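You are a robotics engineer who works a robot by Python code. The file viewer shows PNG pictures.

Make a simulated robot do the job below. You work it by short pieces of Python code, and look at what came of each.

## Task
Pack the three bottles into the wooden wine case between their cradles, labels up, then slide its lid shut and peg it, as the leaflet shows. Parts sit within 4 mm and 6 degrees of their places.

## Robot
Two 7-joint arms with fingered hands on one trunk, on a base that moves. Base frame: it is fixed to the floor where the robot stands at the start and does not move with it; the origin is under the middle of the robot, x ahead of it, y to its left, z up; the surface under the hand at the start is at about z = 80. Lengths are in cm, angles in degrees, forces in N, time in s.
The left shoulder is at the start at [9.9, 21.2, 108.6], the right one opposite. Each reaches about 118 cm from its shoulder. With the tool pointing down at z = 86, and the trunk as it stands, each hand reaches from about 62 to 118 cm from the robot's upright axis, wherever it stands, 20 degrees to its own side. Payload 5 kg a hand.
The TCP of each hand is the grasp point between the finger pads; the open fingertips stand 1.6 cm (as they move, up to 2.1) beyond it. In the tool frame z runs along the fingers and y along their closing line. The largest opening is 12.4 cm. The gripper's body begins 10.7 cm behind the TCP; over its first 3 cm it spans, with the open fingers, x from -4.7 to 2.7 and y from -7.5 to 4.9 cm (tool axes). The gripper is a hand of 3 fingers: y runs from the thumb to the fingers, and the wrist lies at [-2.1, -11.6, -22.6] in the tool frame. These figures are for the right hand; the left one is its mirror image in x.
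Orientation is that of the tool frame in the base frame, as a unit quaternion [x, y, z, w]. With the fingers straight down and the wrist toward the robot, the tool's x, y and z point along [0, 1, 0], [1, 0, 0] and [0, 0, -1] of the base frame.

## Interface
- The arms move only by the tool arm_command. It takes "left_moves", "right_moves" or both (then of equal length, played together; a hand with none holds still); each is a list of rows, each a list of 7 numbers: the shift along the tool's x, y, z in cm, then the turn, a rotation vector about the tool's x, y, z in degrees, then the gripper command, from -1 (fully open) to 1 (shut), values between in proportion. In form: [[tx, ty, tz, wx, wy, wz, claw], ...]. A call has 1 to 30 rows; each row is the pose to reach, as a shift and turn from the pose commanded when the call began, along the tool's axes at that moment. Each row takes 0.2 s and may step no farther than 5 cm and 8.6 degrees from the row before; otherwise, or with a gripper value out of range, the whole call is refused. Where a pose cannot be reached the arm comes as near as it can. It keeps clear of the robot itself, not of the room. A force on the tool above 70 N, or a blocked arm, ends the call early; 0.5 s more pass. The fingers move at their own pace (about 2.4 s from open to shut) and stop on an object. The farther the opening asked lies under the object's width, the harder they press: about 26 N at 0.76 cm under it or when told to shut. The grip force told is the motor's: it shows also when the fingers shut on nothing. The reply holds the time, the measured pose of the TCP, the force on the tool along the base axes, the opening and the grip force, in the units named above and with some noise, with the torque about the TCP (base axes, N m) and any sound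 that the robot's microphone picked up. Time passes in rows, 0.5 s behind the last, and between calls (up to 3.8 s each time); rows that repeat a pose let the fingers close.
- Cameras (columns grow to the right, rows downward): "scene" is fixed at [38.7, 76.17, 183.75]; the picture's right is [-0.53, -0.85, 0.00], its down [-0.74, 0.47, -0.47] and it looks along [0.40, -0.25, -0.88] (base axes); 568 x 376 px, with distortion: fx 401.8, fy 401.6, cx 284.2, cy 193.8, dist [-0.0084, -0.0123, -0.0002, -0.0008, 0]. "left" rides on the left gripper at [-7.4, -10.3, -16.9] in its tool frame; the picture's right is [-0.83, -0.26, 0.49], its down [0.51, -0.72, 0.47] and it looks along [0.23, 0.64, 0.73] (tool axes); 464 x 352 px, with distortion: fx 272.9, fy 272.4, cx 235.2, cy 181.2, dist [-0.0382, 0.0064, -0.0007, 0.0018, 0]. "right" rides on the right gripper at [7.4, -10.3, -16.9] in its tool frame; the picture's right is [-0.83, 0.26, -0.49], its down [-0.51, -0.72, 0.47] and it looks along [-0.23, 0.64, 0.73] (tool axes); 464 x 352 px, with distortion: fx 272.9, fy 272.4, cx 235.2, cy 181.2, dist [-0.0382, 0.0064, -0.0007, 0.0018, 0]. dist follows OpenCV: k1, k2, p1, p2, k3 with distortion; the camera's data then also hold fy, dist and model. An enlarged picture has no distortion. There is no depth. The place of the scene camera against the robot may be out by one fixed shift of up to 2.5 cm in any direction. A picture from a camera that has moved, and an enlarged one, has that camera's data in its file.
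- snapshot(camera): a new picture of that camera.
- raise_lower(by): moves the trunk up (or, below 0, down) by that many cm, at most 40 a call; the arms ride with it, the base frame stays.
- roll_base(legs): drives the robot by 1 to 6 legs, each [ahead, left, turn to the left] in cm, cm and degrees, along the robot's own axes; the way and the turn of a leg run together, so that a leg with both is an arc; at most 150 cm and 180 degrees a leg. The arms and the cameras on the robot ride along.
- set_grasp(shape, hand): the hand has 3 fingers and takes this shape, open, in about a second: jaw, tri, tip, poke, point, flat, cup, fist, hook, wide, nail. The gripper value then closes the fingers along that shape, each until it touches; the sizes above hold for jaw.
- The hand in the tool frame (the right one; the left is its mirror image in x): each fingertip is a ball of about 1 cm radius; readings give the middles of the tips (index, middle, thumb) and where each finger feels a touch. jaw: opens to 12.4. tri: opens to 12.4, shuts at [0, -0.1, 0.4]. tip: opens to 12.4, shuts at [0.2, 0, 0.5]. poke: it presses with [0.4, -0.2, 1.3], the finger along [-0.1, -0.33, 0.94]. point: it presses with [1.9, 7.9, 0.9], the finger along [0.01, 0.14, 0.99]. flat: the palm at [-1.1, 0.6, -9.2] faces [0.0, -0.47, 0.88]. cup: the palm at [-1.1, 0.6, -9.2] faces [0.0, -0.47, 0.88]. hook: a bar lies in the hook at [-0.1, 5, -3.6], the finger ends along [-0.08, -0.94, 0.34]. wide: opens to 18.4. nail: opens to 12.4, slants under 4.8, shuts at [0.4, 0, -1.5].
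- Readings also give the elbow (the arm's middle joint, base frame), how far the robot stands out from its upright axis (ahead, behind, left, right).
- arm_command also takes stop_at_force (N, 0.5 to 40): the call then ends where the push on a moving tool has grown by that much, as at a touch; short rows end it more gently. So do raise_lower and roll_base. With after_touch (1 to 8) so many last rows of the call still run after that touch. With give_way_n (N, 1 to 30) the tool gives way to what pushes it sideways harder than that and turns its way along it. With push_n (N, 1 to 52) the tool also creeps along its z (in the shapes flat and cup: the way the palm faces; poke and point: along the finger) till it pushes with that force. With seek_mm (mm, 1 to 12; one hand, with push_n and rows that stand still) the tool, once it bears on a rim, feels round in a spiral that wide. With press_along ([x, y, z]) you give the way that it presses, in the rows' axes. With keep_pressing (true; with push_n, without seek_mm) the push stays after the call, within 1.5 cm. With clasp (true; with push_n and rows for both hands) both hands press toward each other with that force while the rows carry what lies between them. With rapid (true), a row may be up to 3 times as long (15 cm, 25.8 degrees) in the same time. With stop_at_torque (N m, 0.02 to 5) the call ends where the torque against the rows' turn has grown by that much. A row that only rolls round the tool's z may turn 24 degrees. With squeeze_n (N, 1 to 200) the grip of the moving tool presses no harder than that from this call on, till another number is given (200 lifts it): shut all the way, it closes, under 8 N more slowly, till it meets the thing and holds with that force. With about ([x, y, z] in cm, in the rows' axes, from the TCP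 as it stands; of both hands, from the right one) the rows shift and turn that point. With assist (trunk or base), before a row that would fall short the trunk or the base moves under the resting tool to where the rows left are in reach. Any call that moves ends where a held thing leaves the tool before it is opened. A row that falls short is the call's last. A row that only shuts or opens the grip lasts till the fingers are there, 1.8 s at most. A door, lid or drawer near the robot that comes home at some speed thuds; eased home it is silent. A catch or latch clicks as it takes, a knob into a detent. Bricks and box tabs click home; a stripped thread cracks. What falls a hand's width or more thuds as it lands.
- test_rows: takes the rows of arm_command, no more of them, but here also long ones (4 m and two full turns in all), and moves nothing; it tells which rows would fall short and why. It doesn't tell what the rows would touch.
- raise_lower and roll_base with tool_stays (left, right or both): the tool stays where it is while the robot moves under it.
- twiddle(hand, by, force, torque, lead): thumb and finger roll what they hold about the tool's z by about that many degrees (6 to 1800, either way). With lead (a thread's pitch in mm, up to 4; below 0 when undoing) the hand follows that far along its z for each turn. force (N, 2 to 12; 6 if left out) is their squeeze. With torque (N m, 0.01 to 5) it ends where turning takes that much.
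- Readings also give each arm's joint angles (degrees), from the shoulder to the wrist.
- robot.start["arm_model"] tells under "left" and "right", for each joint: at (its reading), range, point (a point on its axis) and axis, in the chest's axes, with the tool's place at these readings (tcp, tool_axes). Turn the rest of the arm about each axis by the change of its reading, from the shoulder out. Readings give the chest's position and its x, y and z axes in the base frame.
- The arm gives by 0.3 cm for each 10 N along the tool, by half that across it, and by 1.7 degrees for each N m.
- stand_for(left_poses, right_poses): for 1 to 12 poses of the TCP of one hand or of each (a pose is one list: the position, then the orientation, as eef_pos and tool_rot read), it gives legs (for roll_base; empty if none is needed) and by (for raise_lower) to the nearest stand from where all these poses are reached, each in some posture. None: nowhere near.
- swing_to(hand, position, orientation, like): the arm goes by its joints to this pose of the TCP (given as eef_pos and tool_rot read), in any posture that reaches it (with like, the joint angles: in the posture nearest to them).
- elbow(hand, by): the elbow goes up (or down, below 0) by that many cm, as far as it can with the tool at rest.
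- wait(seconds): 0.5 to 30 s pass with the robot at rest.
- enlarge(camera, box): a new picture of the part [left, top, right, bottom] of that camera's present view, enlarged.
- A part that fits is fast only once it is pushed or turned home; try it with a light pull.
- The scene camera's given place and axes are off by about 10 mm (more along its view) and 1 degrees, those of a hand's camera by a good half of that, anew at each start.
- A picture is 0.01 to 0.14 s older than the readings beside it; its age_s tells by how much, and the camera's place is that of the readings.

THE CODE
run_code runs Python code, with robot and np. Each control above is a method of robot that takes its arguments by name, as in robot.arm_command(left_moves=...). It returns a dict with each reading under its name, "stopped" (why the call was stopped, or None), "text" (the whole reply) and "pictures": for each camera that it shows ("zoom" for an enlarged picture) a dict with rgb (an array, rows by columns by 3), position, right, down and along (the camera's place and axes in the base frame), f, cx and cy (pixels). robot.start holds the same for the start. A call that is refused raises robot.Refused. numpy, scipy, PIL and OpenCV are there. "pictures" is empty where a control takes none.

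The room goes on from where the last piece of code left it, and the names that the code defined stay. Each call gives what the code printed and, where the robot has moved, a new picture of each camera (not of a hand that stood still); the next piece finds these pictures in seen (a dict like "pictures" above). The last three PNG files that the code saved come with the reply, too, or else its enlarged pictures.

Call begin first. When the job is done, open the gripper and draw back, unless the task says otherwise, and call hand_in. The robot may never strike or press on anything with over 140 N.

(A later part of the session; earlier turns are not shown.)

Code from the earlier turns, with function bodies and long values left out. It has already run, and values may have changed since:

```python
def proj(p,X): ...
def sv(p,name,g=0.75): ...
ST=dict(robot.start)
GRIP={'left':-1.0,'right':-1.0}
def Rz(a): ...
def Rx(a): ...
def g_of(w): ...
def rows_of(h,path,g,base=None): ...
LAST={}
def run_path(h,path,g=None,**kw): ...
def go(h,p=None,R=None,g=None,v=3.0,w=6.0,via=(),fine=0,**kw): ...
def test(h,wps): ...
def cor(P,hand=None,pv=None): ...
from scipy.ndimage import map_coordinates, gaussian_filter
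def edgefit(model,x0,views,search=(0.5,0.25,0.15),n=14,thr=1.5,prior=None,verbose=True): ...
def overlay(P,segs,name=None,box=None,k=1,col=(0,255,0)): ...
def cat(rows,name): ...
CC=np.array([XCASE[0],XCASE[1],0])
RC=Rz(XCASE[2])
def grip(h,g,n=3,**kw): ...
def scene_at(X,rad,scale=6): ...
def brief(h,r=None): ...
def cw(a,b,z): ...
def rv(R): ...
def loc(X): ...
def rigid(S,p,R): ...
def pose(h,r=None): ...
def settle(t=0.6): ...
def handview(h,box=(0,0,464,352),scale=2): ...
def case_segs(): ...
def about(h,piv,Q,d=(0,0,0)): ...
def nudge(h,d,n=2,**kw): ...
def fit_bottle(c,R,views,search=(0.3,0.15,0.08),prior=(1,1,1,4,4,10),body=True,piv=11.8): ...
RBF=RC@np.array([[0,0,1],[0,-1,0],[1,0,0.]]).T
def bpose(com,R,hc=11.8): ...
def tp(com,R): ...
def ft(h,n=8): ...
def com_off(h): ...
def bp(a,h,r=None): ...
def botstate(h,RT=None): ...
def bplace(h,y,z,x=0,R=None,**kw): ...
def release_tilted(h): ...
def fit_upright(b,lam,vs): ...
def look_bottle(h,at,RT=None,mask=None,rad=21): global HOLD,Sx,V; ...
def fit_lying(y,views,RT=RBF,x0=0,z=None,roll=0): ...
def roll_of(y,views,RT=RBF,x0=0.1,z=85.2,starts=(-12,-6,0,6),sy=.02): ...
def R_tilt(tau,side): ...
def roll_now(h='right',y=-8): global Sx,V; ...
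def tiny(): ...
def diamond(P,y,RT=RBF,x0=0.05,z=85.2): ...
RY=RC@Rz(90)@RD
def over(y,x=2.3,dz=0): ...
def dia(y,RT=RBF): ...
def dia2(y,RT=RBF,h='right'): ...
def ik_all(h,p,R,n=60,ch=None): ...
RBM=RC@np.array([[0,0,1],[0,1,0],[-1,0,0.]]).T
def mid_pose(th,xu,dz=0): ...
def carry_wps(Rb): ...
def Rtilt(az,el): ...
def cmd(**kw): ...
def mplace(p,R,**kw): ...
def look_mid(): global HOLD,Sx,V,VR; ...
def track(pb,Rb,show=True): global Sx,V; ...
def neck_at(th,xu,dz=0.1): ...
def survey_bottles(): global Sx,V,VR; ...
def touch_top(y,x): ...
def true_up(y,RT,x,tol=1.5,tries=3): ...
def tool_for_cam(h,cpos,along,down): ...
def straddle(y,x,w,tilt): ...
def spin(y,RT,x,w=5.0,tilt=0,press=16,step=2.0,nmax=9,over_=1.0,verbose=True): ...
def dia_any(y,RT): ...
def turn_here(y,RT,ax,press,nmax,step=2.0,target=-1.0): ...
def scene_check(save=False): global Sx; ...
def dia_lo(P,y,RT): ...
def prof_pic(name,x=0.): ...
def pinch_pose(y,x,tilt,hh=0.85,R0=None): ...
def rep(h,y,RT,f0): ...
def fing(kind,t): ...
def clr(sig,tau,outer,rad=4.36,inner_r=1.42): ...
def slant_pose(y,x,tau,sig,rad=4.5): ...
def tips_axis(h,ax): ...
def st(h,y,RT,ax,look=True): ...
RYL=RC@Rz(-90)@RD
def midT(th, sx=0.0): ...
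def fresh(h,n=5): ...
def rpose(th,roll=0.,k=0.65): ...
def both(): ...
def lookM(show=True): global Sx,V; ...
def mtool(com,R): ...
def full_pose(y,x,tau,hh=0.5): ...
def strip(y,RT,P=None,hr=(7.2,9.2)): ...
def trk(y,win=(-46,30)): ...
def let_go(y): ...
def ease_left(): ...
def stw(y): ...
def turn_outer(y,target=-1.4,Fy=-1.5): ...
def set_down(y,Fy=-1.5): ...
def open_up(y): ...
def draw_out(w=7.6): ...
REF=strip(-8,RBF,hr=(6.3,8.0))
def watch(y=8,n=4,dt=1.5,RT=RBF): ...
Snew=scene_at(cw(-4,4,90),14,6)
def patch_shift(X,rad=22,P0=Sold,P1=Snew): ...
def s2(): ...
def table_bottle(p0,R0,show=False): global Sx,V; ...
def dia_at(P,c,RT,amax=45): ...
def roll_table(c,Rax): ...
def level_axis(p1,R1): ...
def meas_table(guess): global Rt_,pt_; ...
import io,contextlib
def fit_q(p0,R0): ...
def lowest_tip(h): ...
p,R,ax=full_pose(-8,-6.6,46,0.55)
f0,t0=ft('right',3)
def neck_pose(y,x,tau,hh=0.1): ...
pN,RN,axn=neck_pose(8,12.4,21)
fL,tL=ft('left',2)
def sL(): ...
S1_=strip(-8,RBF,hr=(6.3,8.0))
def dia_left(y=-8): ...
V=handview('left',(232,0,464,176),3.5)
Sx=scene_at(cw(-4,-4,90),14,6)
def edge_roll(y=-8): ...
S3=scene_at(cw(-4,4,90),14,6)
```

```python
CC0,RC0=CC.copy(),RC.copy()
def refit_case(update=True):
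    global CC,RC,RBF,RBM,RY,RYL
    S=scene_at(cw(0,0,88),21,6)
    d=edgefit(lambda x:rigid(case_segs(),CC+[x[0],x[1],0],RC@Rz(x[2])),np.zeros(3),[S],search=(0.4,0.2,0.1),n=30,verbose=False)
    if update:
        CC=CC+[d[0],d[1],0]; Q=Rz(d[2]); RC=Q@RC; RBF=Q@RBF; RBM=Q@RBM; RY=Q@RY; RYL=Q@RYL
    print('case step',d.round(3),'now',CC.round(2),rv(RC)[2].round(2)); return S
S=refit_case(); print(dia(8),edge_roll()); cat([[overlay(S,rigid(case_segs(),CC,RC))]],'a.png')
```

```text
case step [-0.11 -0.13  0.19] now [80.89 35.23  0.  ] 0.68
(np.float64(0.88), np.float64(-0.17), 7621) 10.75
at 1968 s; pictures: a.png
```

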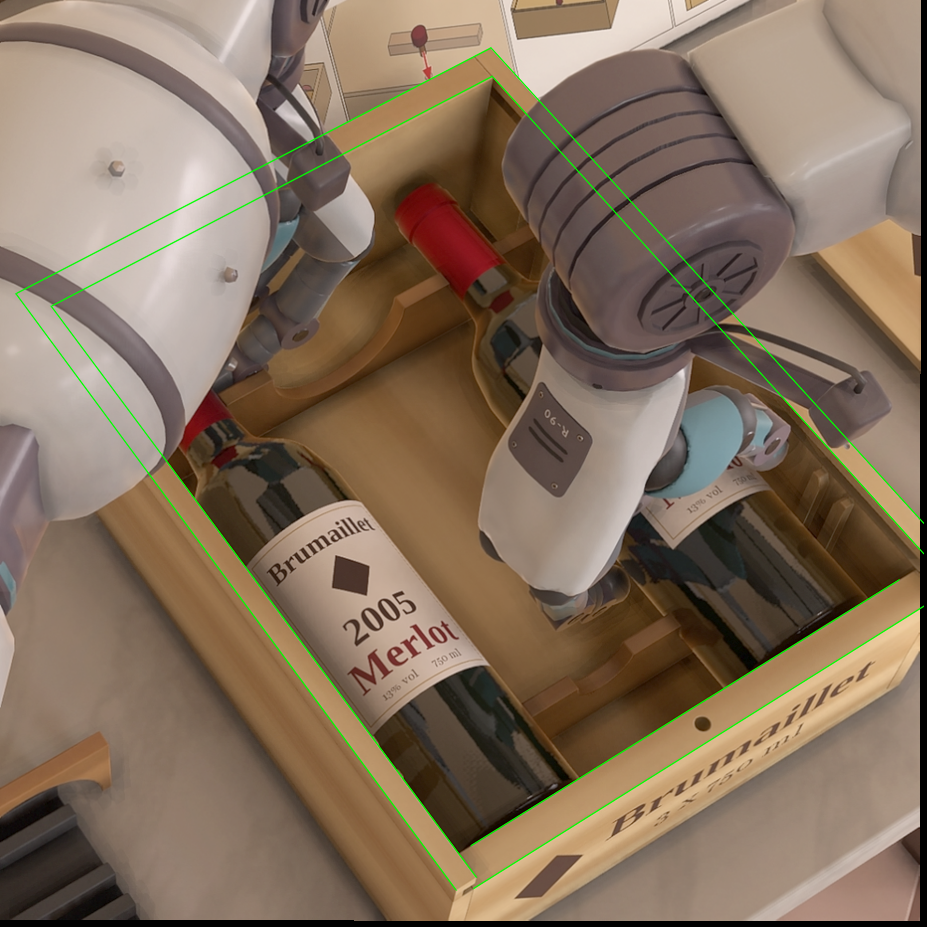

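```python
def stw(y=-8):
    r=LAST['r']; F=np.array(r.get('right_mean force',r['right_force']))-f0; a=edge_roll()+0.45
    print('F',F.round(1),'T',r['right_ft_torque'],'roll',round(a,2),tips_axis('right',ax),r['right_grip_force'],[None if v is None else v[1:] for v in (r.get('right_touch') or [])],'| left',float(dia(8)[0]),(np.array(r['left_force'])-fL).round(1)); return F,a
ax=cw(-6.6,-8,85.2)
r=nudge('right',pose('right')[1][:,2]*0.15+[0,-0.05,0],n=1)
r=grip('right',g_of(5.0),8,squeeze_n=18); F,a=stw()
r=nudge('right',[0,0,0.22],n=2); F,a=stw()
p,R=about('right',ax+[0,0,0.05],RC@Rx(0.9*(0.0-a))@RC.T); r=go('right',p,R,w=1.8); settle(0.5); F,a=stw()
for i in range(2):
    if abs(a-0.2)<0.6: break
    p,R=about('right',ax+[0,0,0.05],RC@Rx(np.clip(0.85*(0.2-a),-2.5,2.5))@RC.T); r=go('right',p+[0,np.clip(F[1]*0.012,-.04,.04),0],R,w=0.8); settle(0.5); F,a=stw()
for i in range(4):
    if F[2]>-2: break
    r=nudge('right',[0,np.clip(F[1]*0.012,-.03,.03),np.clip(F[2]*0.015,-.12,-.05)],n=1); F,a=stw()
for w in(6.4,6.85,7.2): grip('right',g_of(w),3); F,a=stw()
tiny()
```

```text
F [ 0.   2.4 -0. ] T [0.03, 0.0, -0.03] roll 11.7 [(122.3, 4.19), (-41.7, 4.23)] 18.4 [[3.58, 0.58], None, [-3.31, 0.52]] | left 1.14 [ 2.  -1.4  0.2]
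F [ 1.3  3.2 -4.7] T [0.11, -0.01, -0.01] roll 12.2 [(121.0, 4.07), (-41.8, 4.17)] 17.7 [[3.69, 0.46], None, [-3.2, 0.54]] | left 1.22 [ 2.1 -1.4 -0.5]
F [-0.8  1.8 -0.1] T [0.09, 0.06, 0.09] roll 1.95 [(132.1, 4.06), (-31.8, 4.21)] 17.8 [[3.55, 0.49], None, [-3.15, 0.48]] | left 1.45 [ 2.3 -1.1  1.5]
F [0.7 3.1 0.1] T [0.07, 0.05, 0.06] roll 0.7 [(133.8, 4.09), (-30.3, 4.18)] 18.0 [[3.58, 0.55], None, [-3.21, 0.51]] | left 1.69 [ 0.7 -2.3  0.6]
F [ 0.6  1.6 -1.4] T [0.04, -0.01, -0.06] roll 0.45 [(134.3, 4.18), (-29.4, 4.19)] 6.6 [[3.72, 0.7], None, [-3.04, 0.6]] | left 1.79 [ 2.1 -1.4  1.2]
F [-0.1 -0.1 -0.1] T [-0.02, 0.01, 0.02] roll -3.3 [(134.4, 4.39), (-29.6, 4.32)] 0.1 [] | left 1.92 [ 1.1 -1.7  0.2]
F [ 0.  -0.3 -0.1] T [0.0, 0.02, 0.0] roll -2.55 [(134.8, 4.55), (-30.7, 4.81)] 0.0 [[3.76, 0.77], None, None] | left 1.95 [ 0.8 -0.8  0.6]
at 1984 s; pictures: scene, right, a.png
```

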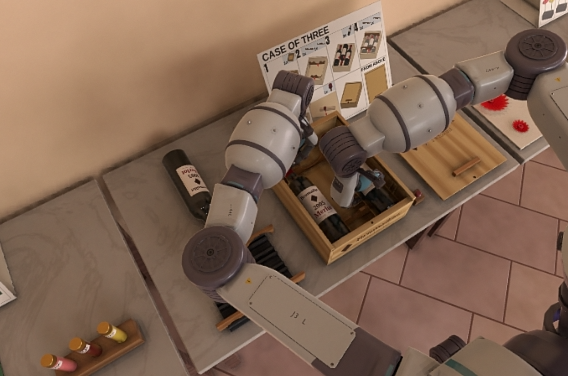

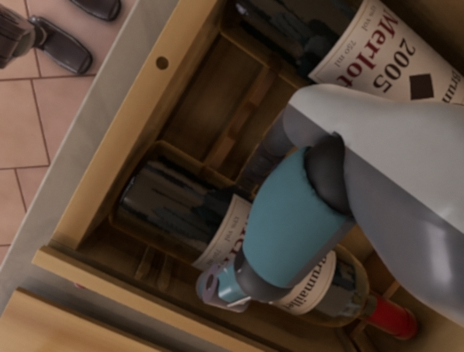

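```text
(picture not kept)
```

```python
r=grip('left',g_of(2.7),2); r=grip('left',g_of(3.6),3); stw()
p,R=pose('right'); up=-R[:,2]
r=go('right',p+up*7+R[:,1]*0.2,R,via=[(p+R[:,1]*0.15+up*0.1,R)],v=1.0); assert not r['stopped']
pl,Rl=pose('left'); r=go('left',pl-Rl[:,2]*8,Rl,v=1.2); assert not r['stopped']
r=go('right',cw(-6,-22,110),RY,via=[(p+up*8+[0,0,9],R),(cw(-6,-6,108),R)],v=3); assert not r['stopped']
r=go('left',cw(16,32,106),RYL,via=[(pl-Rl[:,2]*8+[0,0,9],Rl),(cw(12,18,106),RYL)],v=3); assert not r['stopped']
S=refit_case(); print(dia(8),dia(-8),edge_roll()); settle(5); print(dia(8),dia(-8))
def true_rolls(S,ys=((8,'F'),(-8,'F'))):
    for y,k in ys:
        RT=RBF if k=='F' else RBM
        with contextlib.redirect_stdout(io.StringIO()): pb_,Rb_=fit_bottle(cw(0,y,85.2)-RT@[0,0,14.97],RT@Rz(float(diamond(S,y,RT)[0])),[S],search=(0.25,0.12,0.08))
        print(y,'base',loc(pb_),'tip',loc(pb_+Rb_@[0,0,29.95]),'rot',rv(RT.T@Rb_))
true_rolls(S); tiny()
```

```text
F [ 0.3  0.4 -0.5] T [0.03, -0.04, 0.0] roll -6.55 [(134.6, 4.53), (-30.8, 4.86)] 0.0 [[3.8, 0.63], None, None] | left 2.59 [-0.8 -0.2 -0.3]
   * right hand out of reach, approached as far as the arm can row 1 (row 1: the arm would meet the other arm; short by 0.7 cm and 0.0 degrees)
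STOPPED: right hand out of reach, approached as far as the arm can
Traceback (most recent call last):
  File "code184", line 6, in <module>
    r=go('right',cw(-6,-22,110),RY,via=[(p+up*8+[0,0,9],R),(cw(-6,-6,108),R)],v=3); assert not r['stopped']
                                                                                           ^^^^^^^^^^^^^^^^
AssertionError
at 1999 s; pictures: scene, right, left, 3947_zoom.png, 3949_zoom.png
```

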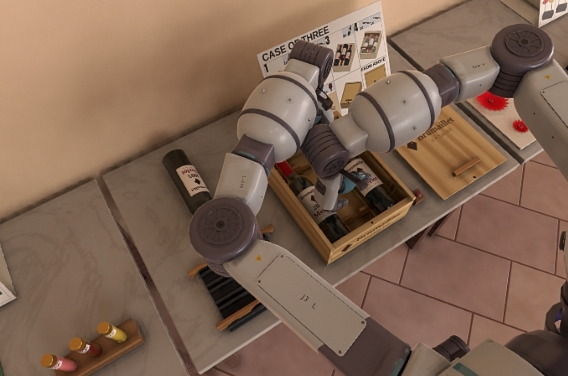

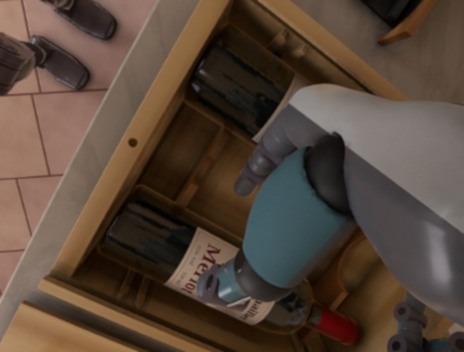

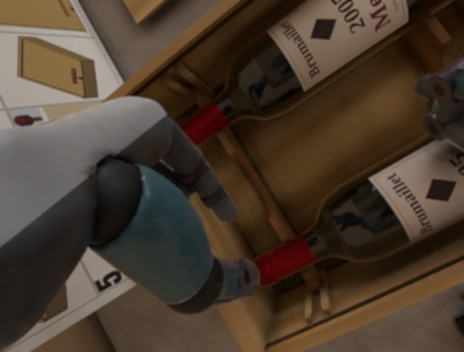

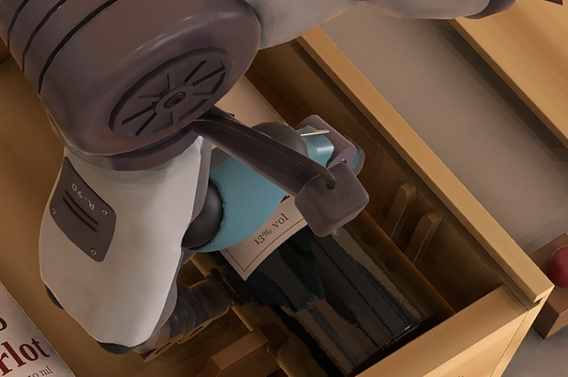

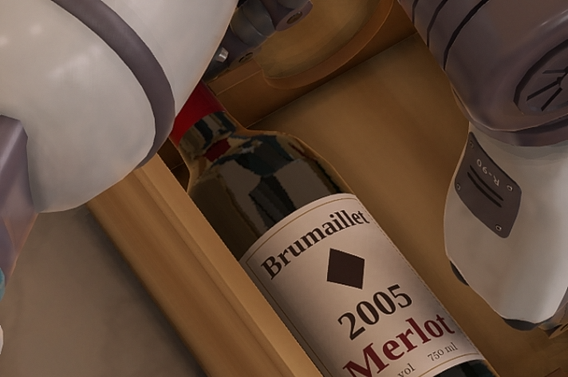

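```python
pl,Rl=pose('left'); 
r=go('left',cw(16,32,106),RYL,via=[(pl+[1,2,7],Rl),(cw(13,18,104),RYL)],v=3); assert not r['stopped']
p,R=pose('right')
r=go('right',cw(-6,-22,110),RY,via=[(p+[0,0,9],R),(cw(-6,-6,108),R)],v=3); assert not r['stopped']
S=refit_case(); print(dia(8),dia(-8),edge_roll()); settle(5); print(dia(8),dia(-8))
def true_rolls(S,ys=((8,'F'),(-8,'F'))):
    for y,k in ys:
        RT=RBF if k=='F' else RBM
        with contextlib.redirect_stdout(io.StringIO()): pb_,Rb_=fit_bottle(cw(0,y,85.2)-RT@[0,0,14.97],RT@Rz(float(diamond(S,y,RT)[0])),[S],search=(0.25,0.12,0.08))
        print(y,'base',loc(pb_),'tip',loc(pb_+Rb_@[0,0,29.95]),'rot',rv(RT.T@Rb_))
true_rolls(S); sv(S,'a.png')
```

```text
case step [-0.01 -0.    0.04] now [80.89 35.23  0.  ] 0.72
(np.float64(2.91), np.float64(-0.36), 7664) (np.float64(-8.72), np.float64(-0.01), 7586) -8.5
(np.float64(2.92), np.float64(-0.36), 7651) (np.float64(-8.72), np.float64(-0.01), 7586)
8 base [-15.04   7.66  84.71] tip [14.91  7.74 84.33] rot [ 0.15 -0.72  1.72]
-8 base [-14.64  -8.38  84.57] tip [15.31 -8.45 84.41] rot [-0.11 -0.31 -9.17]
at 2014 s; pictures: scene, right, left, a.png
```

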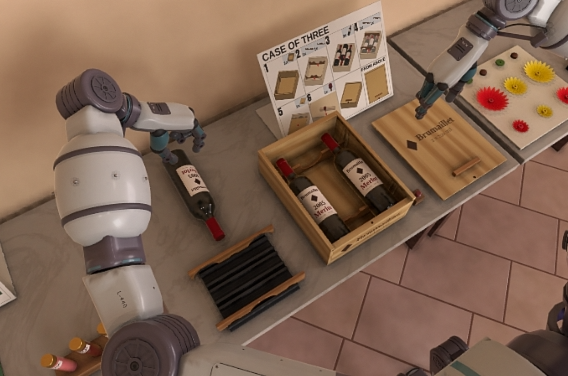

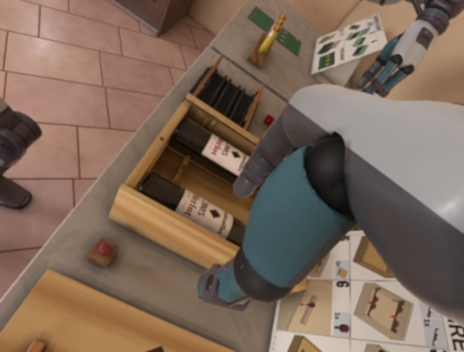

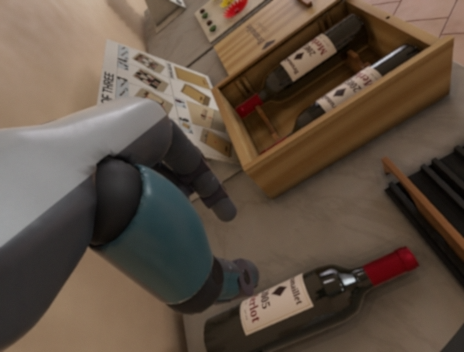

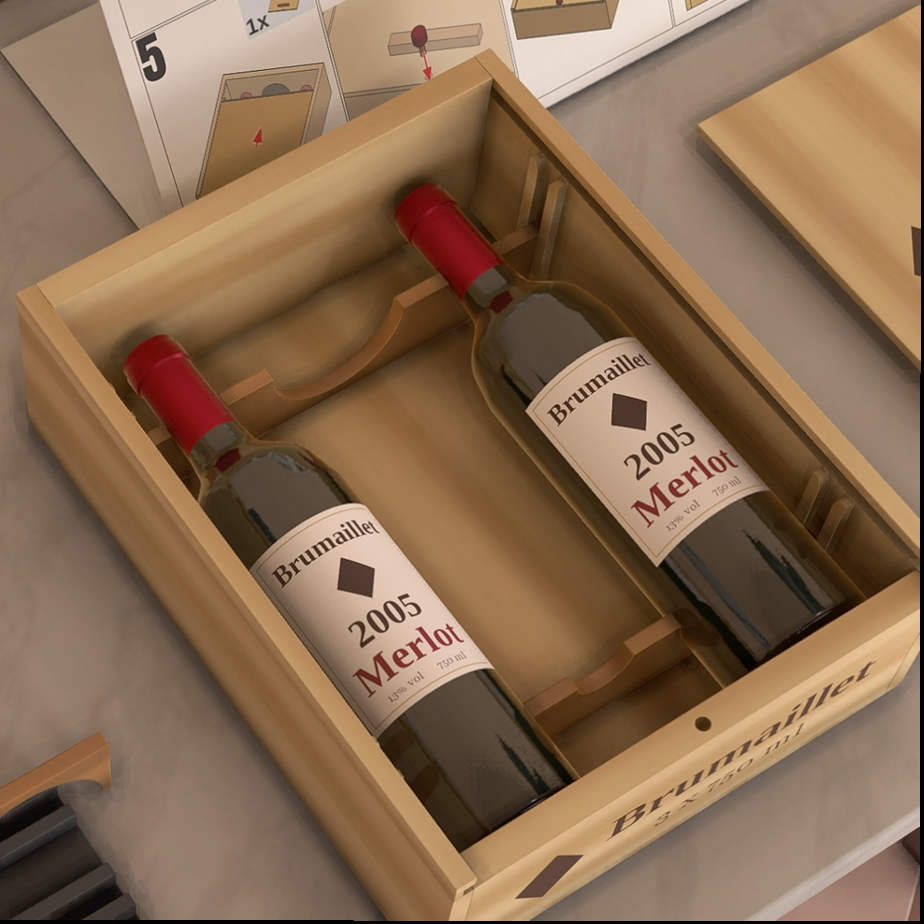

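```python
def neck_pose(y,x,tau,hh=0.1):
    R=R_tilt(tau,np.sign(y)); axn=cw(x,y-0.05,85.05); return axn-R[:,2]*(hh+0.42),R,axn
def full_pose(y,x,tau,hh=0.5):
    R=R_tilt(tau,np.sign(y)); ax=cw(x,y,85.2); return ax-R[:,2]*(hh+0.45)+R[:,1]*0.1,R,ax
pN,RN,axn=neck_pose(8,12.15,24)
fresh('left',2); r=go('left',pN-RN[:,2]*4,RN,g=g_of(3.7),via=[(cw(13,16,104),RYL),(pN-RN[:,2]*7+[0,2,7],RN),(pN-RN[:,2]*7,RN)],v=2.5); assert not r['stopped']
fL,tL=ft('left',2); fresh('left',3)
r=go('left',pN,RN,v=0.5,stop_at_force=3); assert not r['stopped']; fresh('left',3); print(tips_axis('left',axn),LAST['r'].get('left_touch'))
def sL():
    r=LAST['r']; F=np.array(r.get('left_mean force',r['left_force']))-fL; d=dia(8); print('LEFT F',F.round(1),'T',r['left_ft_torque'],'roll',float(d[0]),'x',float(d[1]),int(d[2]),tips_axis('left',axn),r['left_grip_force'],'| right',edge_roll(),ST['time_s']); return F,float(d[0]),float(d[1])
r=grip('left',g_of(0.5),7,squeeze_n=16); FL_,aL,xL=sL()
for i in range(4):
    if abs(xL+0.03)<0.07 and abs(aL-0.3)<0.5: break
    p,R=about('left',axn,RC@Rx(np.clip((0.3-aL)*0.7,-1.5,1.5))@RC.T); p=p+RC@[np.clip(-0.03-xL,-.3,.3)+0.03*np.sign(-0.03-xL),np.clip(FL_[1]*0.012,-.04,.04),0]
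    p0,R0=pose('left'); r=run_path('left',[((p0+p)/2,R),(p,R),(p,R),(p,R)]); FL_,aL,xL=sL()
r=grip('left',g_of(2.8),3); sL(); r=grip('left',g_of(3.7),3); sL(); settle(2); sL(); tiny()
```

```text
[(-109.2, 2.86), (56.3, 2.94)] None
LEFT F [0.2 0.5 0.4] T [-0.02, 0.0, 0.02] roll 4.61 x -0.37 7664 [(-105.6, 2.1), (54.4, 2.33)] 16.2 | right -8.25 2028.8
LEFT F [-4.5  1.2  1.1] T [0.07, 0.02, 0.01] roll 3.35 x -0.17 7651 [(-104.6, 2.1), (54.4, 2.2)] 15.9 | right -8.5 2030.6
LEFT F [-4.8  0.2  0.8] T [0.04, 0.05, 0.01] roll 0.92 x -0.07 7641 [(-102.6, 2.02), (56.3, 2.28)] 16.3 | right -8.5 2032.4
LEFT F [-5.   0.4  0.5] T [0.06, 0.04, -0.02] roll 0.84 x -0.01 7656 [(-103.3, 1.97), (57.3, 2.32)] 16.1 | right -8.5 2033.3
LEFT F [-2.6  0.4  0. ] T [0.07, 0.0, 0.02] roll 0.65 x 0.03 7654 [(-102.6, 1.96), (57.8, 2.33)] 16.0 | right -8.5 2034.2
LEFT F [-0.7  0.3  0.7] T [0.03, -0.04, 0.04] roll 3.88 x 0.04 7699 [(-103.5, 2.3), (60.1, 2.64)] 0.1 | right -8.5 2036.4
LEFT F [-0.   0.  -0.2] T [0.0, 0.03, -0.01] roll 3.73 x 0.04 7703 [(-104.0, 2.78), (60.7, 2.99)] 0.0 | right -8.75 2038.5
LEFT F [-0.3  0.1  0.2] T [0.0, 0.02, 0.02] roll 3.73 x 0.04 7691 [(-104.0, 2.78), (60.7, 2.99)] 0.2 | right -8.75 2040.5
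at 2041 s; pictures: scene, left, a.png
```

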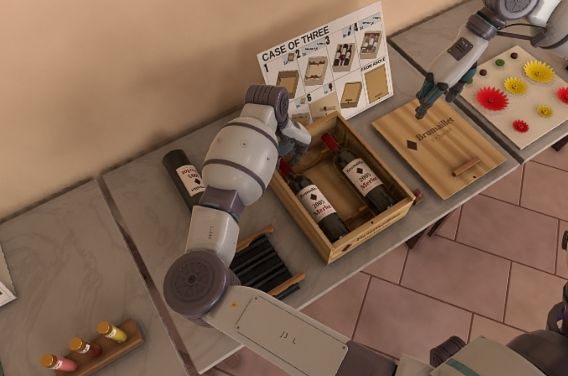

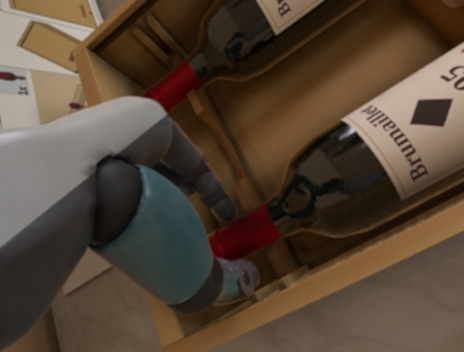

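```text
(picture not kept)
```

```python
r=grip('left',g_of(0.5),6,squeeze_n=16); FL_,aL,xL=sL()
for i in range(3):
    if abs(aL+3.2)<0.5: break
    p,R=about('left',axn,RC@Rx(np.clip((-3.2-aL)*0.75,-5,1))@RC.T); p=p+RC@[0,np.clip(FL_[1]*0.012,-.04,.04),0]
    p0,R0=pose('left'); r=run_path('left',[(p,R)]*4); FL_,aL,xL=sL()
r=grip('left',g_of(2.8),3); sL(); r=grip('left',g_of(3.5),3); sL(); settle(2); sL(); print(LAST['r'].get('left_touch')); tiny()
```

```text
LEFT F [ 0.  -0.3  0.1] T [-0.01, 0.0, 0.01] roll 4.0 x 0.02 7672 [(-103.0, 1.96), (59.5, 2.35)] 16.0 | right -8.75 2042.5
LEFT F [ 0.5 -0.8 -1. ] T [0.01, -0.03, 0.03] roll -0.63 x 0.01 7596 [(-101.5, 1.87), (65.9, 2.38)] 16.4 | right -9.0 2044.5
LEFT F [-0.1  1.2 -0. ] T [0.12, 0.0, -0.01] roll -1.85 x 0.02 7637 [(-98.6, 1.88), (66.9, 2.38)] 15.3 | right -9.25 2046.2
LEFT F [-0.7 -0.2  0.4] T [0.03, -0.03, -0.03] roll -3.34 x 0.03 7623 [(-97.3, 1.9), (67.6, 2.35)] 16.1 | right -9.25 2048.1
LEFT F [-0.4  0.2  0.4] T [0.0, -0.01, -0.03] roll -4.56 x 0.05 7644 [(-95.1, 2.17), (68.2, 2.63)] 0.1 | right -9.25 2050.7
LEFT F [ 0.2 -1.3 -0.4] T [0.08, 0.02, -0.02] roll -4.76 x 0.04 7655 [(-96.0, 2.67), (69.0, 2.86)] 0.1 | right -9.25 2051.8
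LEFT F [ 0.8 -2.4 -0. ] T [0.13, 0.01, -0.07] roll -4.78 x 0.04 7651 [(-96.0, 2.67), (69.0, 2.86)] 0.1 | right -9.25 2053.8
[None, None, [-0.13, -5.33, -2.69]]
at 2054 s; pictures: scene, left, a.png
```

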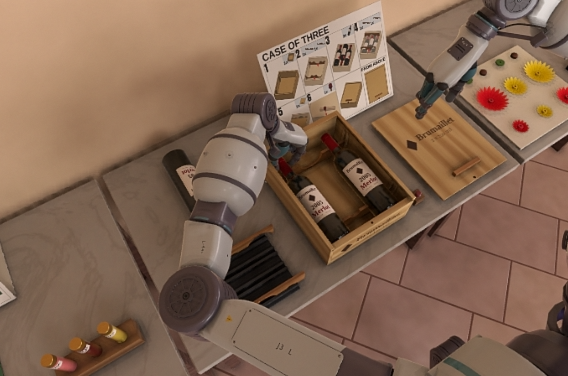

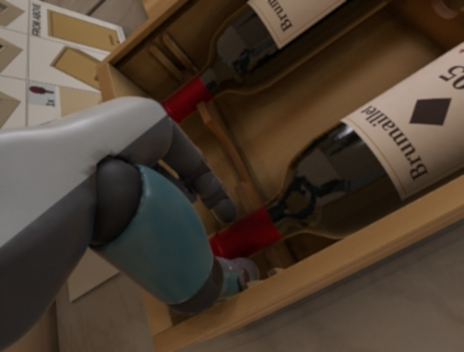

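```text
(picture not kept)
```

```python
p,R=about('left',axn,RC@Rx(3)@RC.T); r=run_path('left',[(p+R[:,2]*0.15,R)]*3)
r=grip('left',g_of(0.5),6,squeeze_n=16); FL_,aL,xL=sL()
for i in range(4):
    if abs(aL-0.9)<0.45: break
    p,R=about('left',axn,RC@Rx(np.clip((0.9-aL)*0.65,-1,4))@RC.T); p=p+RC@[0,np.clip(FL_[1]*0.012,-.04,.04),0]
    r=run_path('left',[(p,R)]*3); FL_,aL,xL=sL()
r=grip('left',g_of(2.8),3); sL(); r=grip('left',g_of(3.5),3); sL(); settle(2); sL(); print(LAST['r'].get('left_touch')); tiny()
```

```text
LEFT F [ 0.4 -0.4  0.2] T [0.0, 0.01, 0.02] roll -4.89 x 0.04 7655 [(-101.9, 1.99), (67.1, 2.32)] 16.2 | right -9.25 2056.8
LEFT F [ 0.9  0.3 -0. ] T [0.0, -0.05, 0.06] roll -0.5 x 0.01 7703 [(-106.5, 2.0), (67.2, 2.28)] 16.2 | right -9.25 2057.8
LEFT F [-0.2 -0.2 -0.2] T [-0.06, 0.0, 0.04] roll 0.09 x -0.0 7717 [(-105.7, 1.99), (65.3, 2.29)] 15.9 | right -9.25 2059.1
LEFT F [ 0.2  0.2 -0. ] T [-0.09, 0.0, 0.02] roll 0.52 x 0.0 7717 [(-105.6, 2.0), (64.6, 2.28)] 15.7 | right -9.25 2059.8
LEFT F [-0.   0.4 -0.9] T [0.01, 0.0, 0.0] roll -4.29 x 0.0 7650 [(-108.3, 2.5), (64.3, 2.64)] 0.2 | right -9.25 2062.1
LEFT F [-0.3  0.3 -0. ] T [0.0, -0.01, 0.01] roll -4.51 x 0.0 7634 [(-107.7, 2.8), (63.5, 2.69)] 0.1 | right -9.25 2063.2
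LEFT F [-0.   0.4 -0.1] T [0.0, -0.01, -0.01] roll -4.95 x 0.0 7654 [(-107.7, 2.8), (63.5, 2.69)] 0.1 | right -9.25 2065.2
None
at 2065 s; pictures: scene, left, a.png
```

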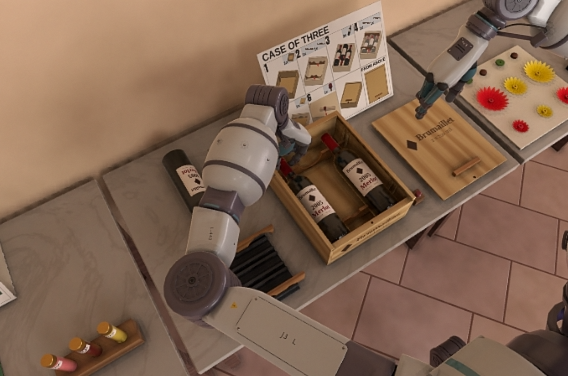

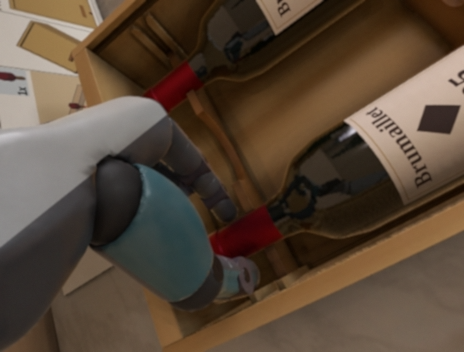

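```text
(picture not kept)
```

```python
r=grip('left',g_of(0.5),6,squeeze_n=16); FL_,aL,xL=sL()
for i in range(4):
    if abs(aL-2.3)<0.4: break
    p,R=about('left',axn,RC@Rx(np.clip((2.3-aL)*0.8,-1,5.5))@RC.T); p=p+RC@[0,np.clip(FL_[1]*0.012,-.04,.04),0]
    r=run_path('left',[(p,R)]*3); FL_,aL,xL=sL()
r=grip('left',g_of(2.8),3); sL(); r=grip('left',g_of(3.5),3); sL(); settle(2); sL(); print(LAST['r'].get('left_touch')); tiny()
```

```text
LEFT F [0.7 1.2 0.2] T [0.03, 0.02, 0.06] roll -4.9 x -0.01 7654 [(-106.2, 2.09), (62.8, 2.29)] 15.9 | right -9.25 2067.2
LEFT F [0.8 0.8 0.3] T [-0.07, -0.04, 0.06] roll -0.25 x -0.02 7720 [(-112.5, 2.08), (57.9, 2.23)] 16.1 | right -9.25 2068.1
LEFT F [1.8 0.3 0.3] T [-0.12, -0.03, 0.06] roll 0.67 x -0.03 7732 [(-114.4, 2.05), (58.0, 2.28)] 16.0 | right -9.0 2068.7
LEFT F [ 1.5 -1.2  1. ] T [-0.19, -0.03, -0.02] roll 1.1 x -0.04 7722 [(-115.2, 2.01), (53.0, 2.35)] 16.2 | right -9.25 2069.5
LEFT F [ 1.5 -0.2  1.9] T [-0.17, 0.01, -0.04] roll 1.4 x -0.05 7718 [(-114.2, 1.98), (52.7, 2.36)] 16.1 | right -9.25 2070.2
LEFT F [ 0.3 -0.4  0.3] T [0.01, -0.01, -0.04] roll -2.94 x -0.04 7647 [(-116.0, 2.2), (53.7, 2.74)] 0.1 | right -9.25 2071.4
LEFT F [-0.   0.2  0.3] T [-0.02, 0.0, -0.03] roll -2.78 x -0.04 7653 [(-117.3, 2.78), (54.6, 2.88)] 0.0 | right -9.25 2072.6
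LEFT F [-0.   0.2  0.1] T [0.01, -0.02, -0.01] roll -2.77 x -0.04 7656 [(-117.3, 2.78), (54.6, 2.88)] 0.0 | right -9.25 2074.6
None
at 2075 s; pictures: scene, left, a.png
```

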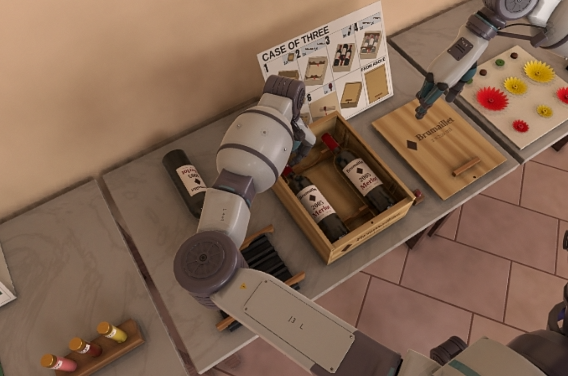

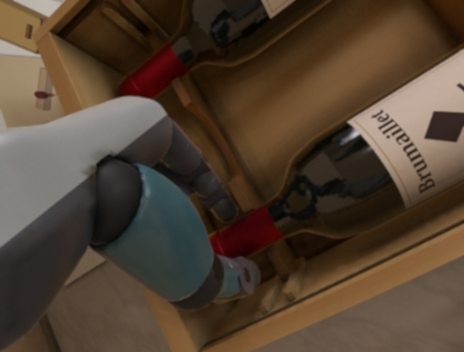

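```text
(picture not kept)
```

```python
pN,RN,axn=neck_pose(8,12.4,23,0.05); r=go('left',pN,RN,g=g_of(3.5),v=0.2,w=3); settle(0.5); print(LAST['r'].get('left_touch'))
r=grip('left',g_of(0.5),6,squeeze_n=200); FL_,aL,xL=sL()
for i in range(4):
    if aL>2.6: break
    p,R=about('left',axn,RC@Rx(np.clip((3.0-aL)*0.85,0.8,4.5))@RC.T); p=p+RC@[np.clip(FL_[0]*0.02,-.04,.04),np.clip(FL_[1]*0.012,-.04,.04),np.clip((FL_[2]+1)*0.012,-.04,.04)]
    r=run_path('left',[(p,R)]*3); FL_,aL,xL=sL()
r=grip('left',g_of(2.8),3); sL(); r=grip('left',g_of(3.5),3); sL(); settle(2); sL(); print(LAST['r'].get('left_touch')); tiny()
```

```text
None
LEFT F [0.5 0.  0.3] T [0.0, -0.09, 0.16] roll -2.82 x -0.12 7638 [(-117.1, 2.04), (63.8, 2.26)] 25.9 | right -9.25 2078.4
LEFT F [ 1.5 -0.1  0.6] T [-0.11, -0.05, 0.1] roll 2.25 x -0.18 7704 [(-123.2, 2.04), (62.0, 2.27)] 26.3 | right -9.5 2080.2
LEFT F [ 0.4 -0.5 -0.3] T [-0.11, -0.07, 0.07] roll 3.45 x -0.18 7676 [(-120.5, 1.94), (61.1, 2.26)] 25.9 | right -9.5 2080.9
LEFT F [-0.3 -0.3  0. ] T [0.03, -0.03, -0.02] roll 3.95 x -0.17 7649 [(-122.1, 2.32), (59.3, 2.39)] 16.4 | right -9.5 2083.4
LEFT F [-0.4 -0.1  0.1] T [0.01, -0.02, -0.02] roll 4.18 x -0.16 7637 [(-119.6, 2.73), (61.4, 2.72)] 0.0 | right -9.5 2086.1
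LEFT F [-0.1  0.2  0. ] T [0.01, 0.03, -0.03] roll 4.17 x -0.16 7632 [(-119.6, 2.73), (61.4, 2.72)] 0.1 | right -9.5 2088.1
None
at 2088 s; pictures: scene, a.png
```

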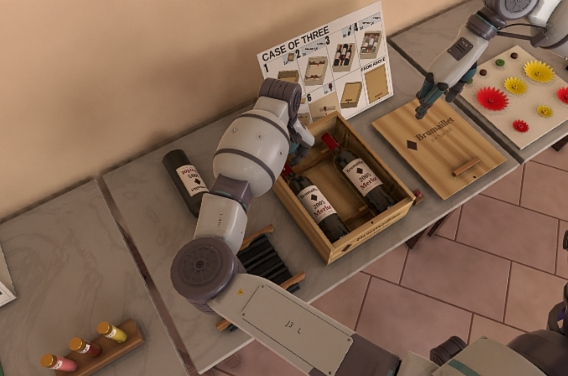

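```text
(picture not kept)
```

```python
r=grip('left',g_of(0.5),6,squeeze_n=22); FL_,aL,xL=sL()
for i in range(5):
    if aL<-1.4: break
    p,R=about('left',axn,RC@Rx(np.clip((-1.7-aL)*0.62,-3.5,-0.5))@RC.T); p=p+RC@[np.clip(-0.03-xL,-.1,.15),np.clip(FL_[1]*0.012,-.04,.04),np.clip((FL_[2]+0.5)*0.012,-.04,.04)]
    r=run_path('left',[(p,R)]*3); FL_,aL,xL=sL()
r=grip('left',g_of(2.9),3); sL(); r=grip('left',g_of(3.4),3); sL(); settle(2); sL(); print(LAST['r'].get('left_touch')); tiny()
```

```text
LEFT F [ 0.7 -0.1  0.3] T [0.03, -0.01, 0.07] roll 4.12 x -0.23 7630 [(-121.8, 1.94), (60.1, 2.25)] 22.6 | right -9.75 2090.2
LEFT F [-2.1 -0.8  0.2] T [0.07, 0.04, -0.03] roll 0.3 x -0.14 7627 [(-119.7, 2.03), (63.6, 2.22)] 21.8 | right -9.75 2092.0
LEFT F [-2.2  0.5 -1.6] T [0.04, 0.01, -0.05] roll -0.2 x -0.03 7652 [(-115.6, 2.04), (61.9, 2.2)] 21.8 | right -9.75 2093.6
LEFT F [ 0.2 -0.6 -0.8] T [0.08, 0.04, 0.01] roll -1.7 x -0.0 7614 [(-115.7, 2.05), (64.1, 2.16)] 21.9 | right -9.75 2095.1
LEFT F [-0.2  0.  -0.6] T [0.01, -0.02, -0.03] roll -1.95 x -0.0 7623 [(-112.4, 2.37), (63.8, 2.56)] 0.1 | right -9.5 2097.8
LEFT F [ 0.   0.3 -0.1] T [-0.01, -0.03, -0.01] roll -2.07 x -0.0 7635 [(-114.4, 2.69), (64.3, 2.89)] 0.1 | right -9.5 2098.7
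LEFT F [-0.2  0.1 -0. ] T [-0.01, 0.01, 0.02] roll -2.08 x -0.0 7634 [(-114.4, 2.69), (64.3, 2.89)] 0.0 | right -9.5 2100.7
None
at 2101 s; pictures: scene, left, a.png
```

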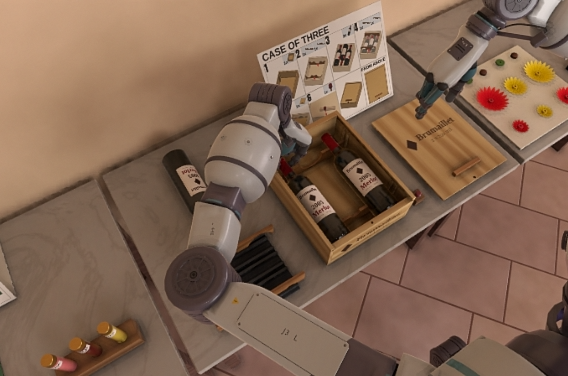

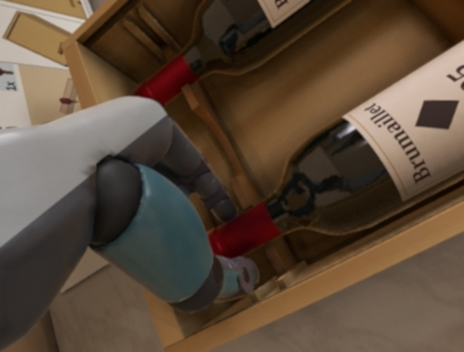

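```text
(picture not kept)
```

```python
p,R,ax=full_pose(-8,-6.8,45.5,0.55); up=-R[:,2]
wps=[(cw(-8,-8,106),RY),(p+up*5+[0,0,7],R),(p+up*5,R),(p,R),full_pose(-8,-6.8,35,0.55)[:2]]; print(test('right',wps))
fresh('right',2)
r=go('right',p+up*4,R,g=g_of(7.3),via=wps[:3],v=2.5,w=6); assert not r['stopped']
f0,t0=ft('right',2); fresh('right',3)
r=go('right',p,R,v=0.5,stop_at_force=3); print(brief('right')); assert not r['stopped']; fresh('right',2); F,a=stw()
r=grip('right',g_of(5.0),7,squeeze_n=19); r=nudge('right',[0,0,0.38],n=2); F,a=stw()
p,R=about('right',ax+[0,0,0.1],RC@Rx(0.9*(-1.0-a))@RC.T); r=go('right',p,R,w=1.8); settle(0.5); F,a=stw(); tiny()
```

```text
every row is in reach
right fingertips at the last pose, as now bent (base frame): [[74.3, 31.3, 82.9], [75.6, 30.8, 90.8], [74.4, 23.8, 88.3]]
right p=[74.32 27.92 85.8 ] z=[ 0.01 -0.71 -0.7 ] y=[-0.01  0.7  -0.71] F=[0.1, 0.8, -0.4] T=[0.01, 0.04, 0.02] open=7.49 gf=0.1 q=[122.7, 27.3, -104.3, 109.8, 86.1, -85.2, -7.8] touch=None stop=None
F [ 0.1  0.  -0.2] T [0.03, -0.01, -0.03] roll -9.05 [(130.0, 4.86), (-38.0, 4.51)] 0.1 [] | left -2.53 [ 0.4  0.4 -0. ]
F [-0.5 -0.2 -7.2] T [0.01, 0.04, 0.03] roll -9.8 [(126.4, 4.24), (-32.6, 4.39)] 19.4 [[3.56, 0.67], None, [-3.33, 0.64]] | left -4.2 [-0.4 -0.3 -0.6]
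F [ 1.  -1.2 -4.9] T [-0.03, -0.02, -0.04] roll -1.55 [(119.7, 4.24), (-41.5, 4.29)] 19.1 [[3.69, 0.61], None, [-3.35, 0.54]] | left -4.71 [ 0.   0.  -0.4]
at 2121 s; pictures: scene, right, a.png
```

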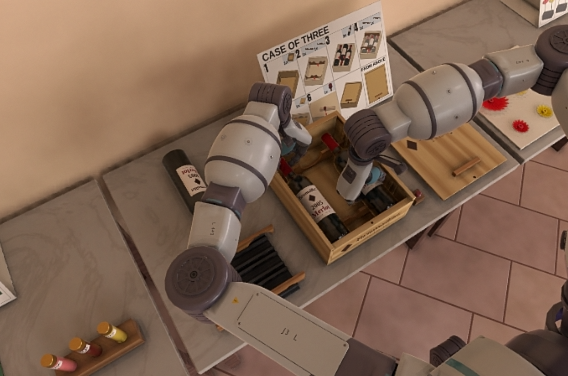

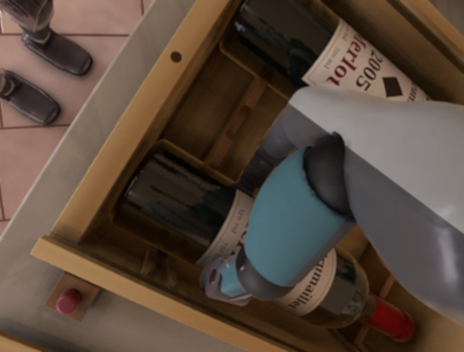

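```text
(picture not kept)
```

```python
p,R=about('left',axn,RC@Rx(-1)@RC.T); r=run_path('left',[(p,R)]*2)
r=grip('left',g_of(0.5),6,squeeze_n=25); FL_,aL,xL=sL()
for i in range(4):
    if aL>3.0: break
    p,R=about('left',axn,RC@Rx(np.clip((3.6-aL)*0.85,0.8,6))@RC.T); p=p+RC@[np.clip(-xL,-.1,.12),np.clip(FL_[1]*0.012,-.04,.04),np.clip((FL_[2]+1)*0.012,-.04,.04)]
    r=run_path('left',[(p,R)]*4); FL_,aL,xL=sL()
settle(0.5); F,a=stw()
# right: lean on the +y side, set down
for i in range(5):
    if F[1]<-1.2 and F[2]>-2.5: break
    r=nudge('right',[0,np.clip((F[1]+2)*0.025,-.02,.07),np.clip(F[2]*0.012,-.08,0) if F[1]<-1 else 0],n=1); F,a=stw()
for i in range(3):
    if abs(a+1.7)<0.45: break
    p,R=about('right',ax,RC@Rx(np.clip(0.85*(-1.7-a),-2.5,2.5))@RC.T); r=run_path('right',[(p+[0,np.clip((F[1]+2)*0.015,-.03,.03),0],R)]*3); F,a=stw()
settle(0.5); FL_,aL,xL=sL()
for i in range(5):
    if aL<-1.1: break
    p,R=about('left',axn,RC@Rx(np.clip((-1.4-aL)*0.62,-3.5,-0.5))@RC.T); p=p+RC@[np.clip(-xL,-.1,.12),np.clip(FL_[1]*0.012,-.04,.04),np.clip((FL_[2]+0.5)*0.012,-.04,.04)]
    r=run_path('left',[(p,R)]*3); FL_,aL,xL=sL()
settle(0.5); F,a=stw(); tiny()
```

```text
LEFT F [ 1.4 -0.6  0.2] T [-0.05, -0.15, 0.15] roll -5.94 x -0.08 7564 [(-115.2, 1.87), (65.6, 2.33)] 24.3 | right -1.75 2123.8
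LEFT F [-0.1  0.   0.2] T [-0.12, -0.12, 0.11] roll 0.65 x -0.1 7589 [(-118.7, 1.95), (57.4, 2.26)] 24.7 | right -1.0 2124.7
LEFT F [-2.7 -0.6  0.4] T [-0.11, -0.11, -0.03] roll 2.55 x -0.07 7555 [(-125.6, 1.94), (55.6, 2.23)] 25.4 | right -0.25 2125.6
LEFT F [-3.9 -0.1 -0.1] T [-0.16, -0.21, -0.07] roll 3.8 x -0.06 7558 [(-126.4, 1.96), (54.7, 2.2)] 25.1 | right 0.0 2126.5
F [ 0.5  1.  -4.6] T [-0.01, 0.0, -0.02] roll 0.7 [(119.2, 4.23), (-41.3, 4.3)] 19.6 [[3.78, 0.6], None, [-3.3, 0.72]] | left 4.06 [-2.6 -0.1 -0.2]
F [ 1.4  0.8 -3.7] T [0.02, 0.03, 0.03] roll 0.45 [(119.0, 4.27), (-40.9, 4.27)] 19.7 [[3.6, 0.63], None, [-3.32, 0.69]] | left 4.71 [-1.9 -0.6 -0.7]
F [ 0.1 -1.7 -3.6] T [-0.06, -0.01, -0.04] roll -0.8 [(116.9, 4.35), (-40.6, 4.14)] 18.6 [[3.65, 0.54], None, [-3.38, 0.71]] | left 4.66 [-3.9  0.7  0.8]
F [ 0.2 -1.1 -3. ] T [0.05, -0.02, 0.03] roll -0.8 [(116.8, 4.39), (-40.3, 4.07)] 18.8 [[3.63, 0.54], None, [-3.26, 0.57]] | left 4.48 [-3.1  1.1 -0.7]
F [-0.7 -1.6 -0.9] T [0.02, 0.01, 0.0] roll -1.55 [(117.0, 4.4), (-40.4, 4.06)] 19.4 [[3.65, 0.63], None, [-3.41, 0.67]] | left 3.39 [-2.8  1.4  0.3]
LEFT F [-2.6  0.4 -0.1] T [0.07, 0.01, -0.16] roll 3.48 x 0.22 7482 [(-123.0, 1.97), (54.8, 2.21)] 24.6 | right -2.0 2133.2
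LEFT F [-0.8  0.6 -0.1] T [0.06, 0.01, -0.04] roll 2.92 x 0.2 7513 [(-119.2, 1.98), (55.9, 2.31)] 24.8 | right -1.25 2135.0
LEFT F [-0.7  0.8 -0.1] T [0.07, 0.03, -0.08] roll 0.47 x 0.2 7530 [(-116.4, 1.99), (58.5, 2.3)] 25.0 | right -1.0 2136.4
LEFT F [1.6 0.6 0.4] T [0.13, 0.0, 0.0] roll 0.16 x 0.17 7521 [(-118.2, 2.08), (58.8, 2.29)] 24.7 | right -0.75 2137.0
LEFT F [ 3.6  0.3 -0.4] T [0.1, -0.02, -0.01] roll -1.07 x 0.07 7543 [(-117.9, 2.08), (60.4, 2.29)] 24.9 | right -0.5 2137.7
LEFT F [ 3.2  1.  -0. ] T [0.1, 0.0, 0.04] roll -0.99 x 0.05 7576 [(-116.9, 2.1), (60.3, 2.27)] 24.7 | right -0.5 2138.4
F [-0.6 -1.2  0.1] T [0.0, 0.01, 0.0] roll -0.05 [(117.8, 4.35), (-41.2, 4.04)] 18.9 [[3.52, 0.6], None, [-3.39, 0.7]] | left -1.01 [ 2.5  0.8 -0.3]
at 2139 s; pictures: scene, left, a.png
```

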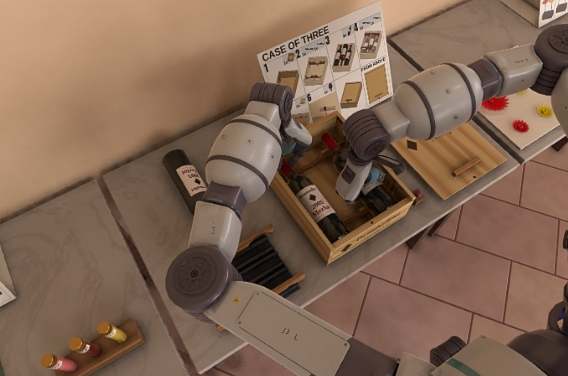

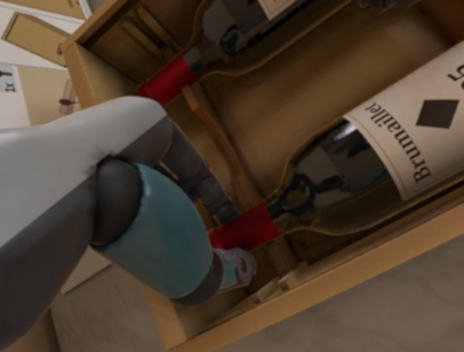

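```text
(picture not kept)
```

```python
pr,Rr=about('right',ax,RC@Rx(-1.5)@RC.T); pl,Rl=about('left',axn,RC@Rx(-0.5)@RC.T); pl=pl+RC@[0.03,0,0]
gl=[GRIP['left']]*3+[g_of(2.9)]*3+[g_of(3.4)]*3; gr=[GRIP['right']]*3+[g_of(6.7)]*3+[g_of(7.15)]*3
r=cmd(left_moves=rows_of('left',[(pl,Rl)]*9,gl),right_moves=rows_of('right',[(pr,Rr)]*9,gr)); GRIP['left']=gl[-1]; GRIP['right']=gr[-1]
stw(); print(r.get('left_touch'))
for i in range(2): settle(1.5); stw()
tiny()
```

```text
F [0.1 0.  0.3] T [0.01, 0.01, 0.01] roll 3.45 [(119.6, 4.72), (-39.2, 4.67)] 0.0 [] | left -2.35 [-0.6 -0.7  0.1]
None
F [-0.1 -0.1 -0.1] T [-0.02, 0.0, -0.01] roll 3.45 [(119.6, 4.72), (-39.2, 4.67)] 0.1 [] | left -2.36 [ 0.3 -0.3  0.4]
F [ 0.1 -0.  -0.2] T [0.01, 0.02, 0.0] roll 3.45 [(119.6, 4.72), (-39.2, 4.67)] 0.1 [] | left -2.36 [-1.  -0.2  0.5]
at 2145 s; pictures: scene, right, left, a.png
```

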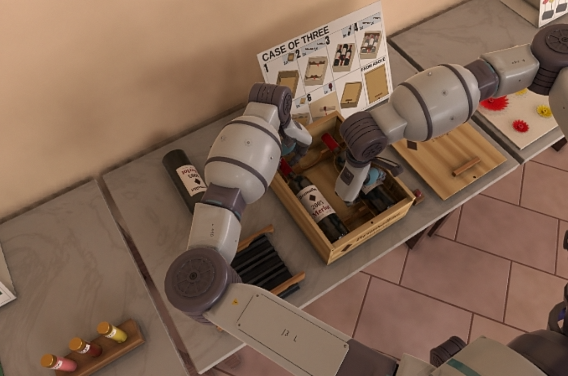

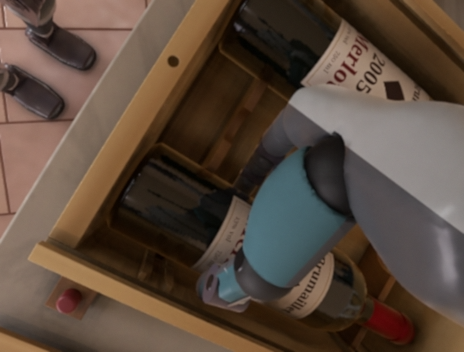

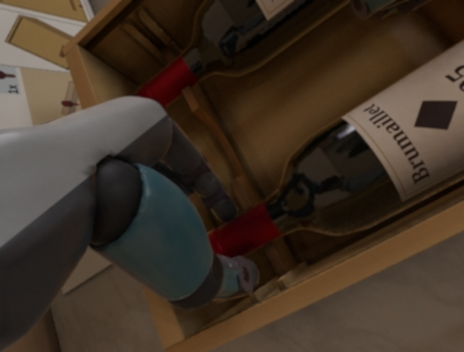

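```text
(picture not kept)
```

```python
pl,Rl=pose('left'); r=go('left',pl-Rl[:,2]*6.5,Rl,v=0.8); assert not r['stopped']
r=go('left',cw(18,32,106),RYL,via=[(pl-Rl[:,2]*6.5+[1,2,8],Rl),(cw(14,18,105),RYL)],v=3); assert not r['stopped']; stw()
p,R=pose('right'); up=-R[:,2]
r=go('right',p+up*7,R,v=0.8); assert not r['stopped']
r=go('right',cw(4,-22,110),RY,via=[(p+up*7+[0,0,9],R),(cw(-6,-6,108),R)],v=3); assert not r['stopped']
S=refit_case(); print(dia(8),dia(-8),edge_roll()); tiny()
```

```text
F [-0.6 -0.6  0.2] T [0.02, 0.0, -0.01] roll 3.45 [(119.4, 4.75), (-38.9, 4.65)] 0.1 [] | left -2.35 [1.  0.4 0.9]
case step [ 0.02  0.01 -0.01] now [80.9  35.24  0.  ] 0.71
(np.float64(-2.2), np.float64(-0.02), 7625) (np.float64(3.29), np.float64(-0.04), 7603) 3.25
at 2159 s; pictures: scene, right, left, a.png
```

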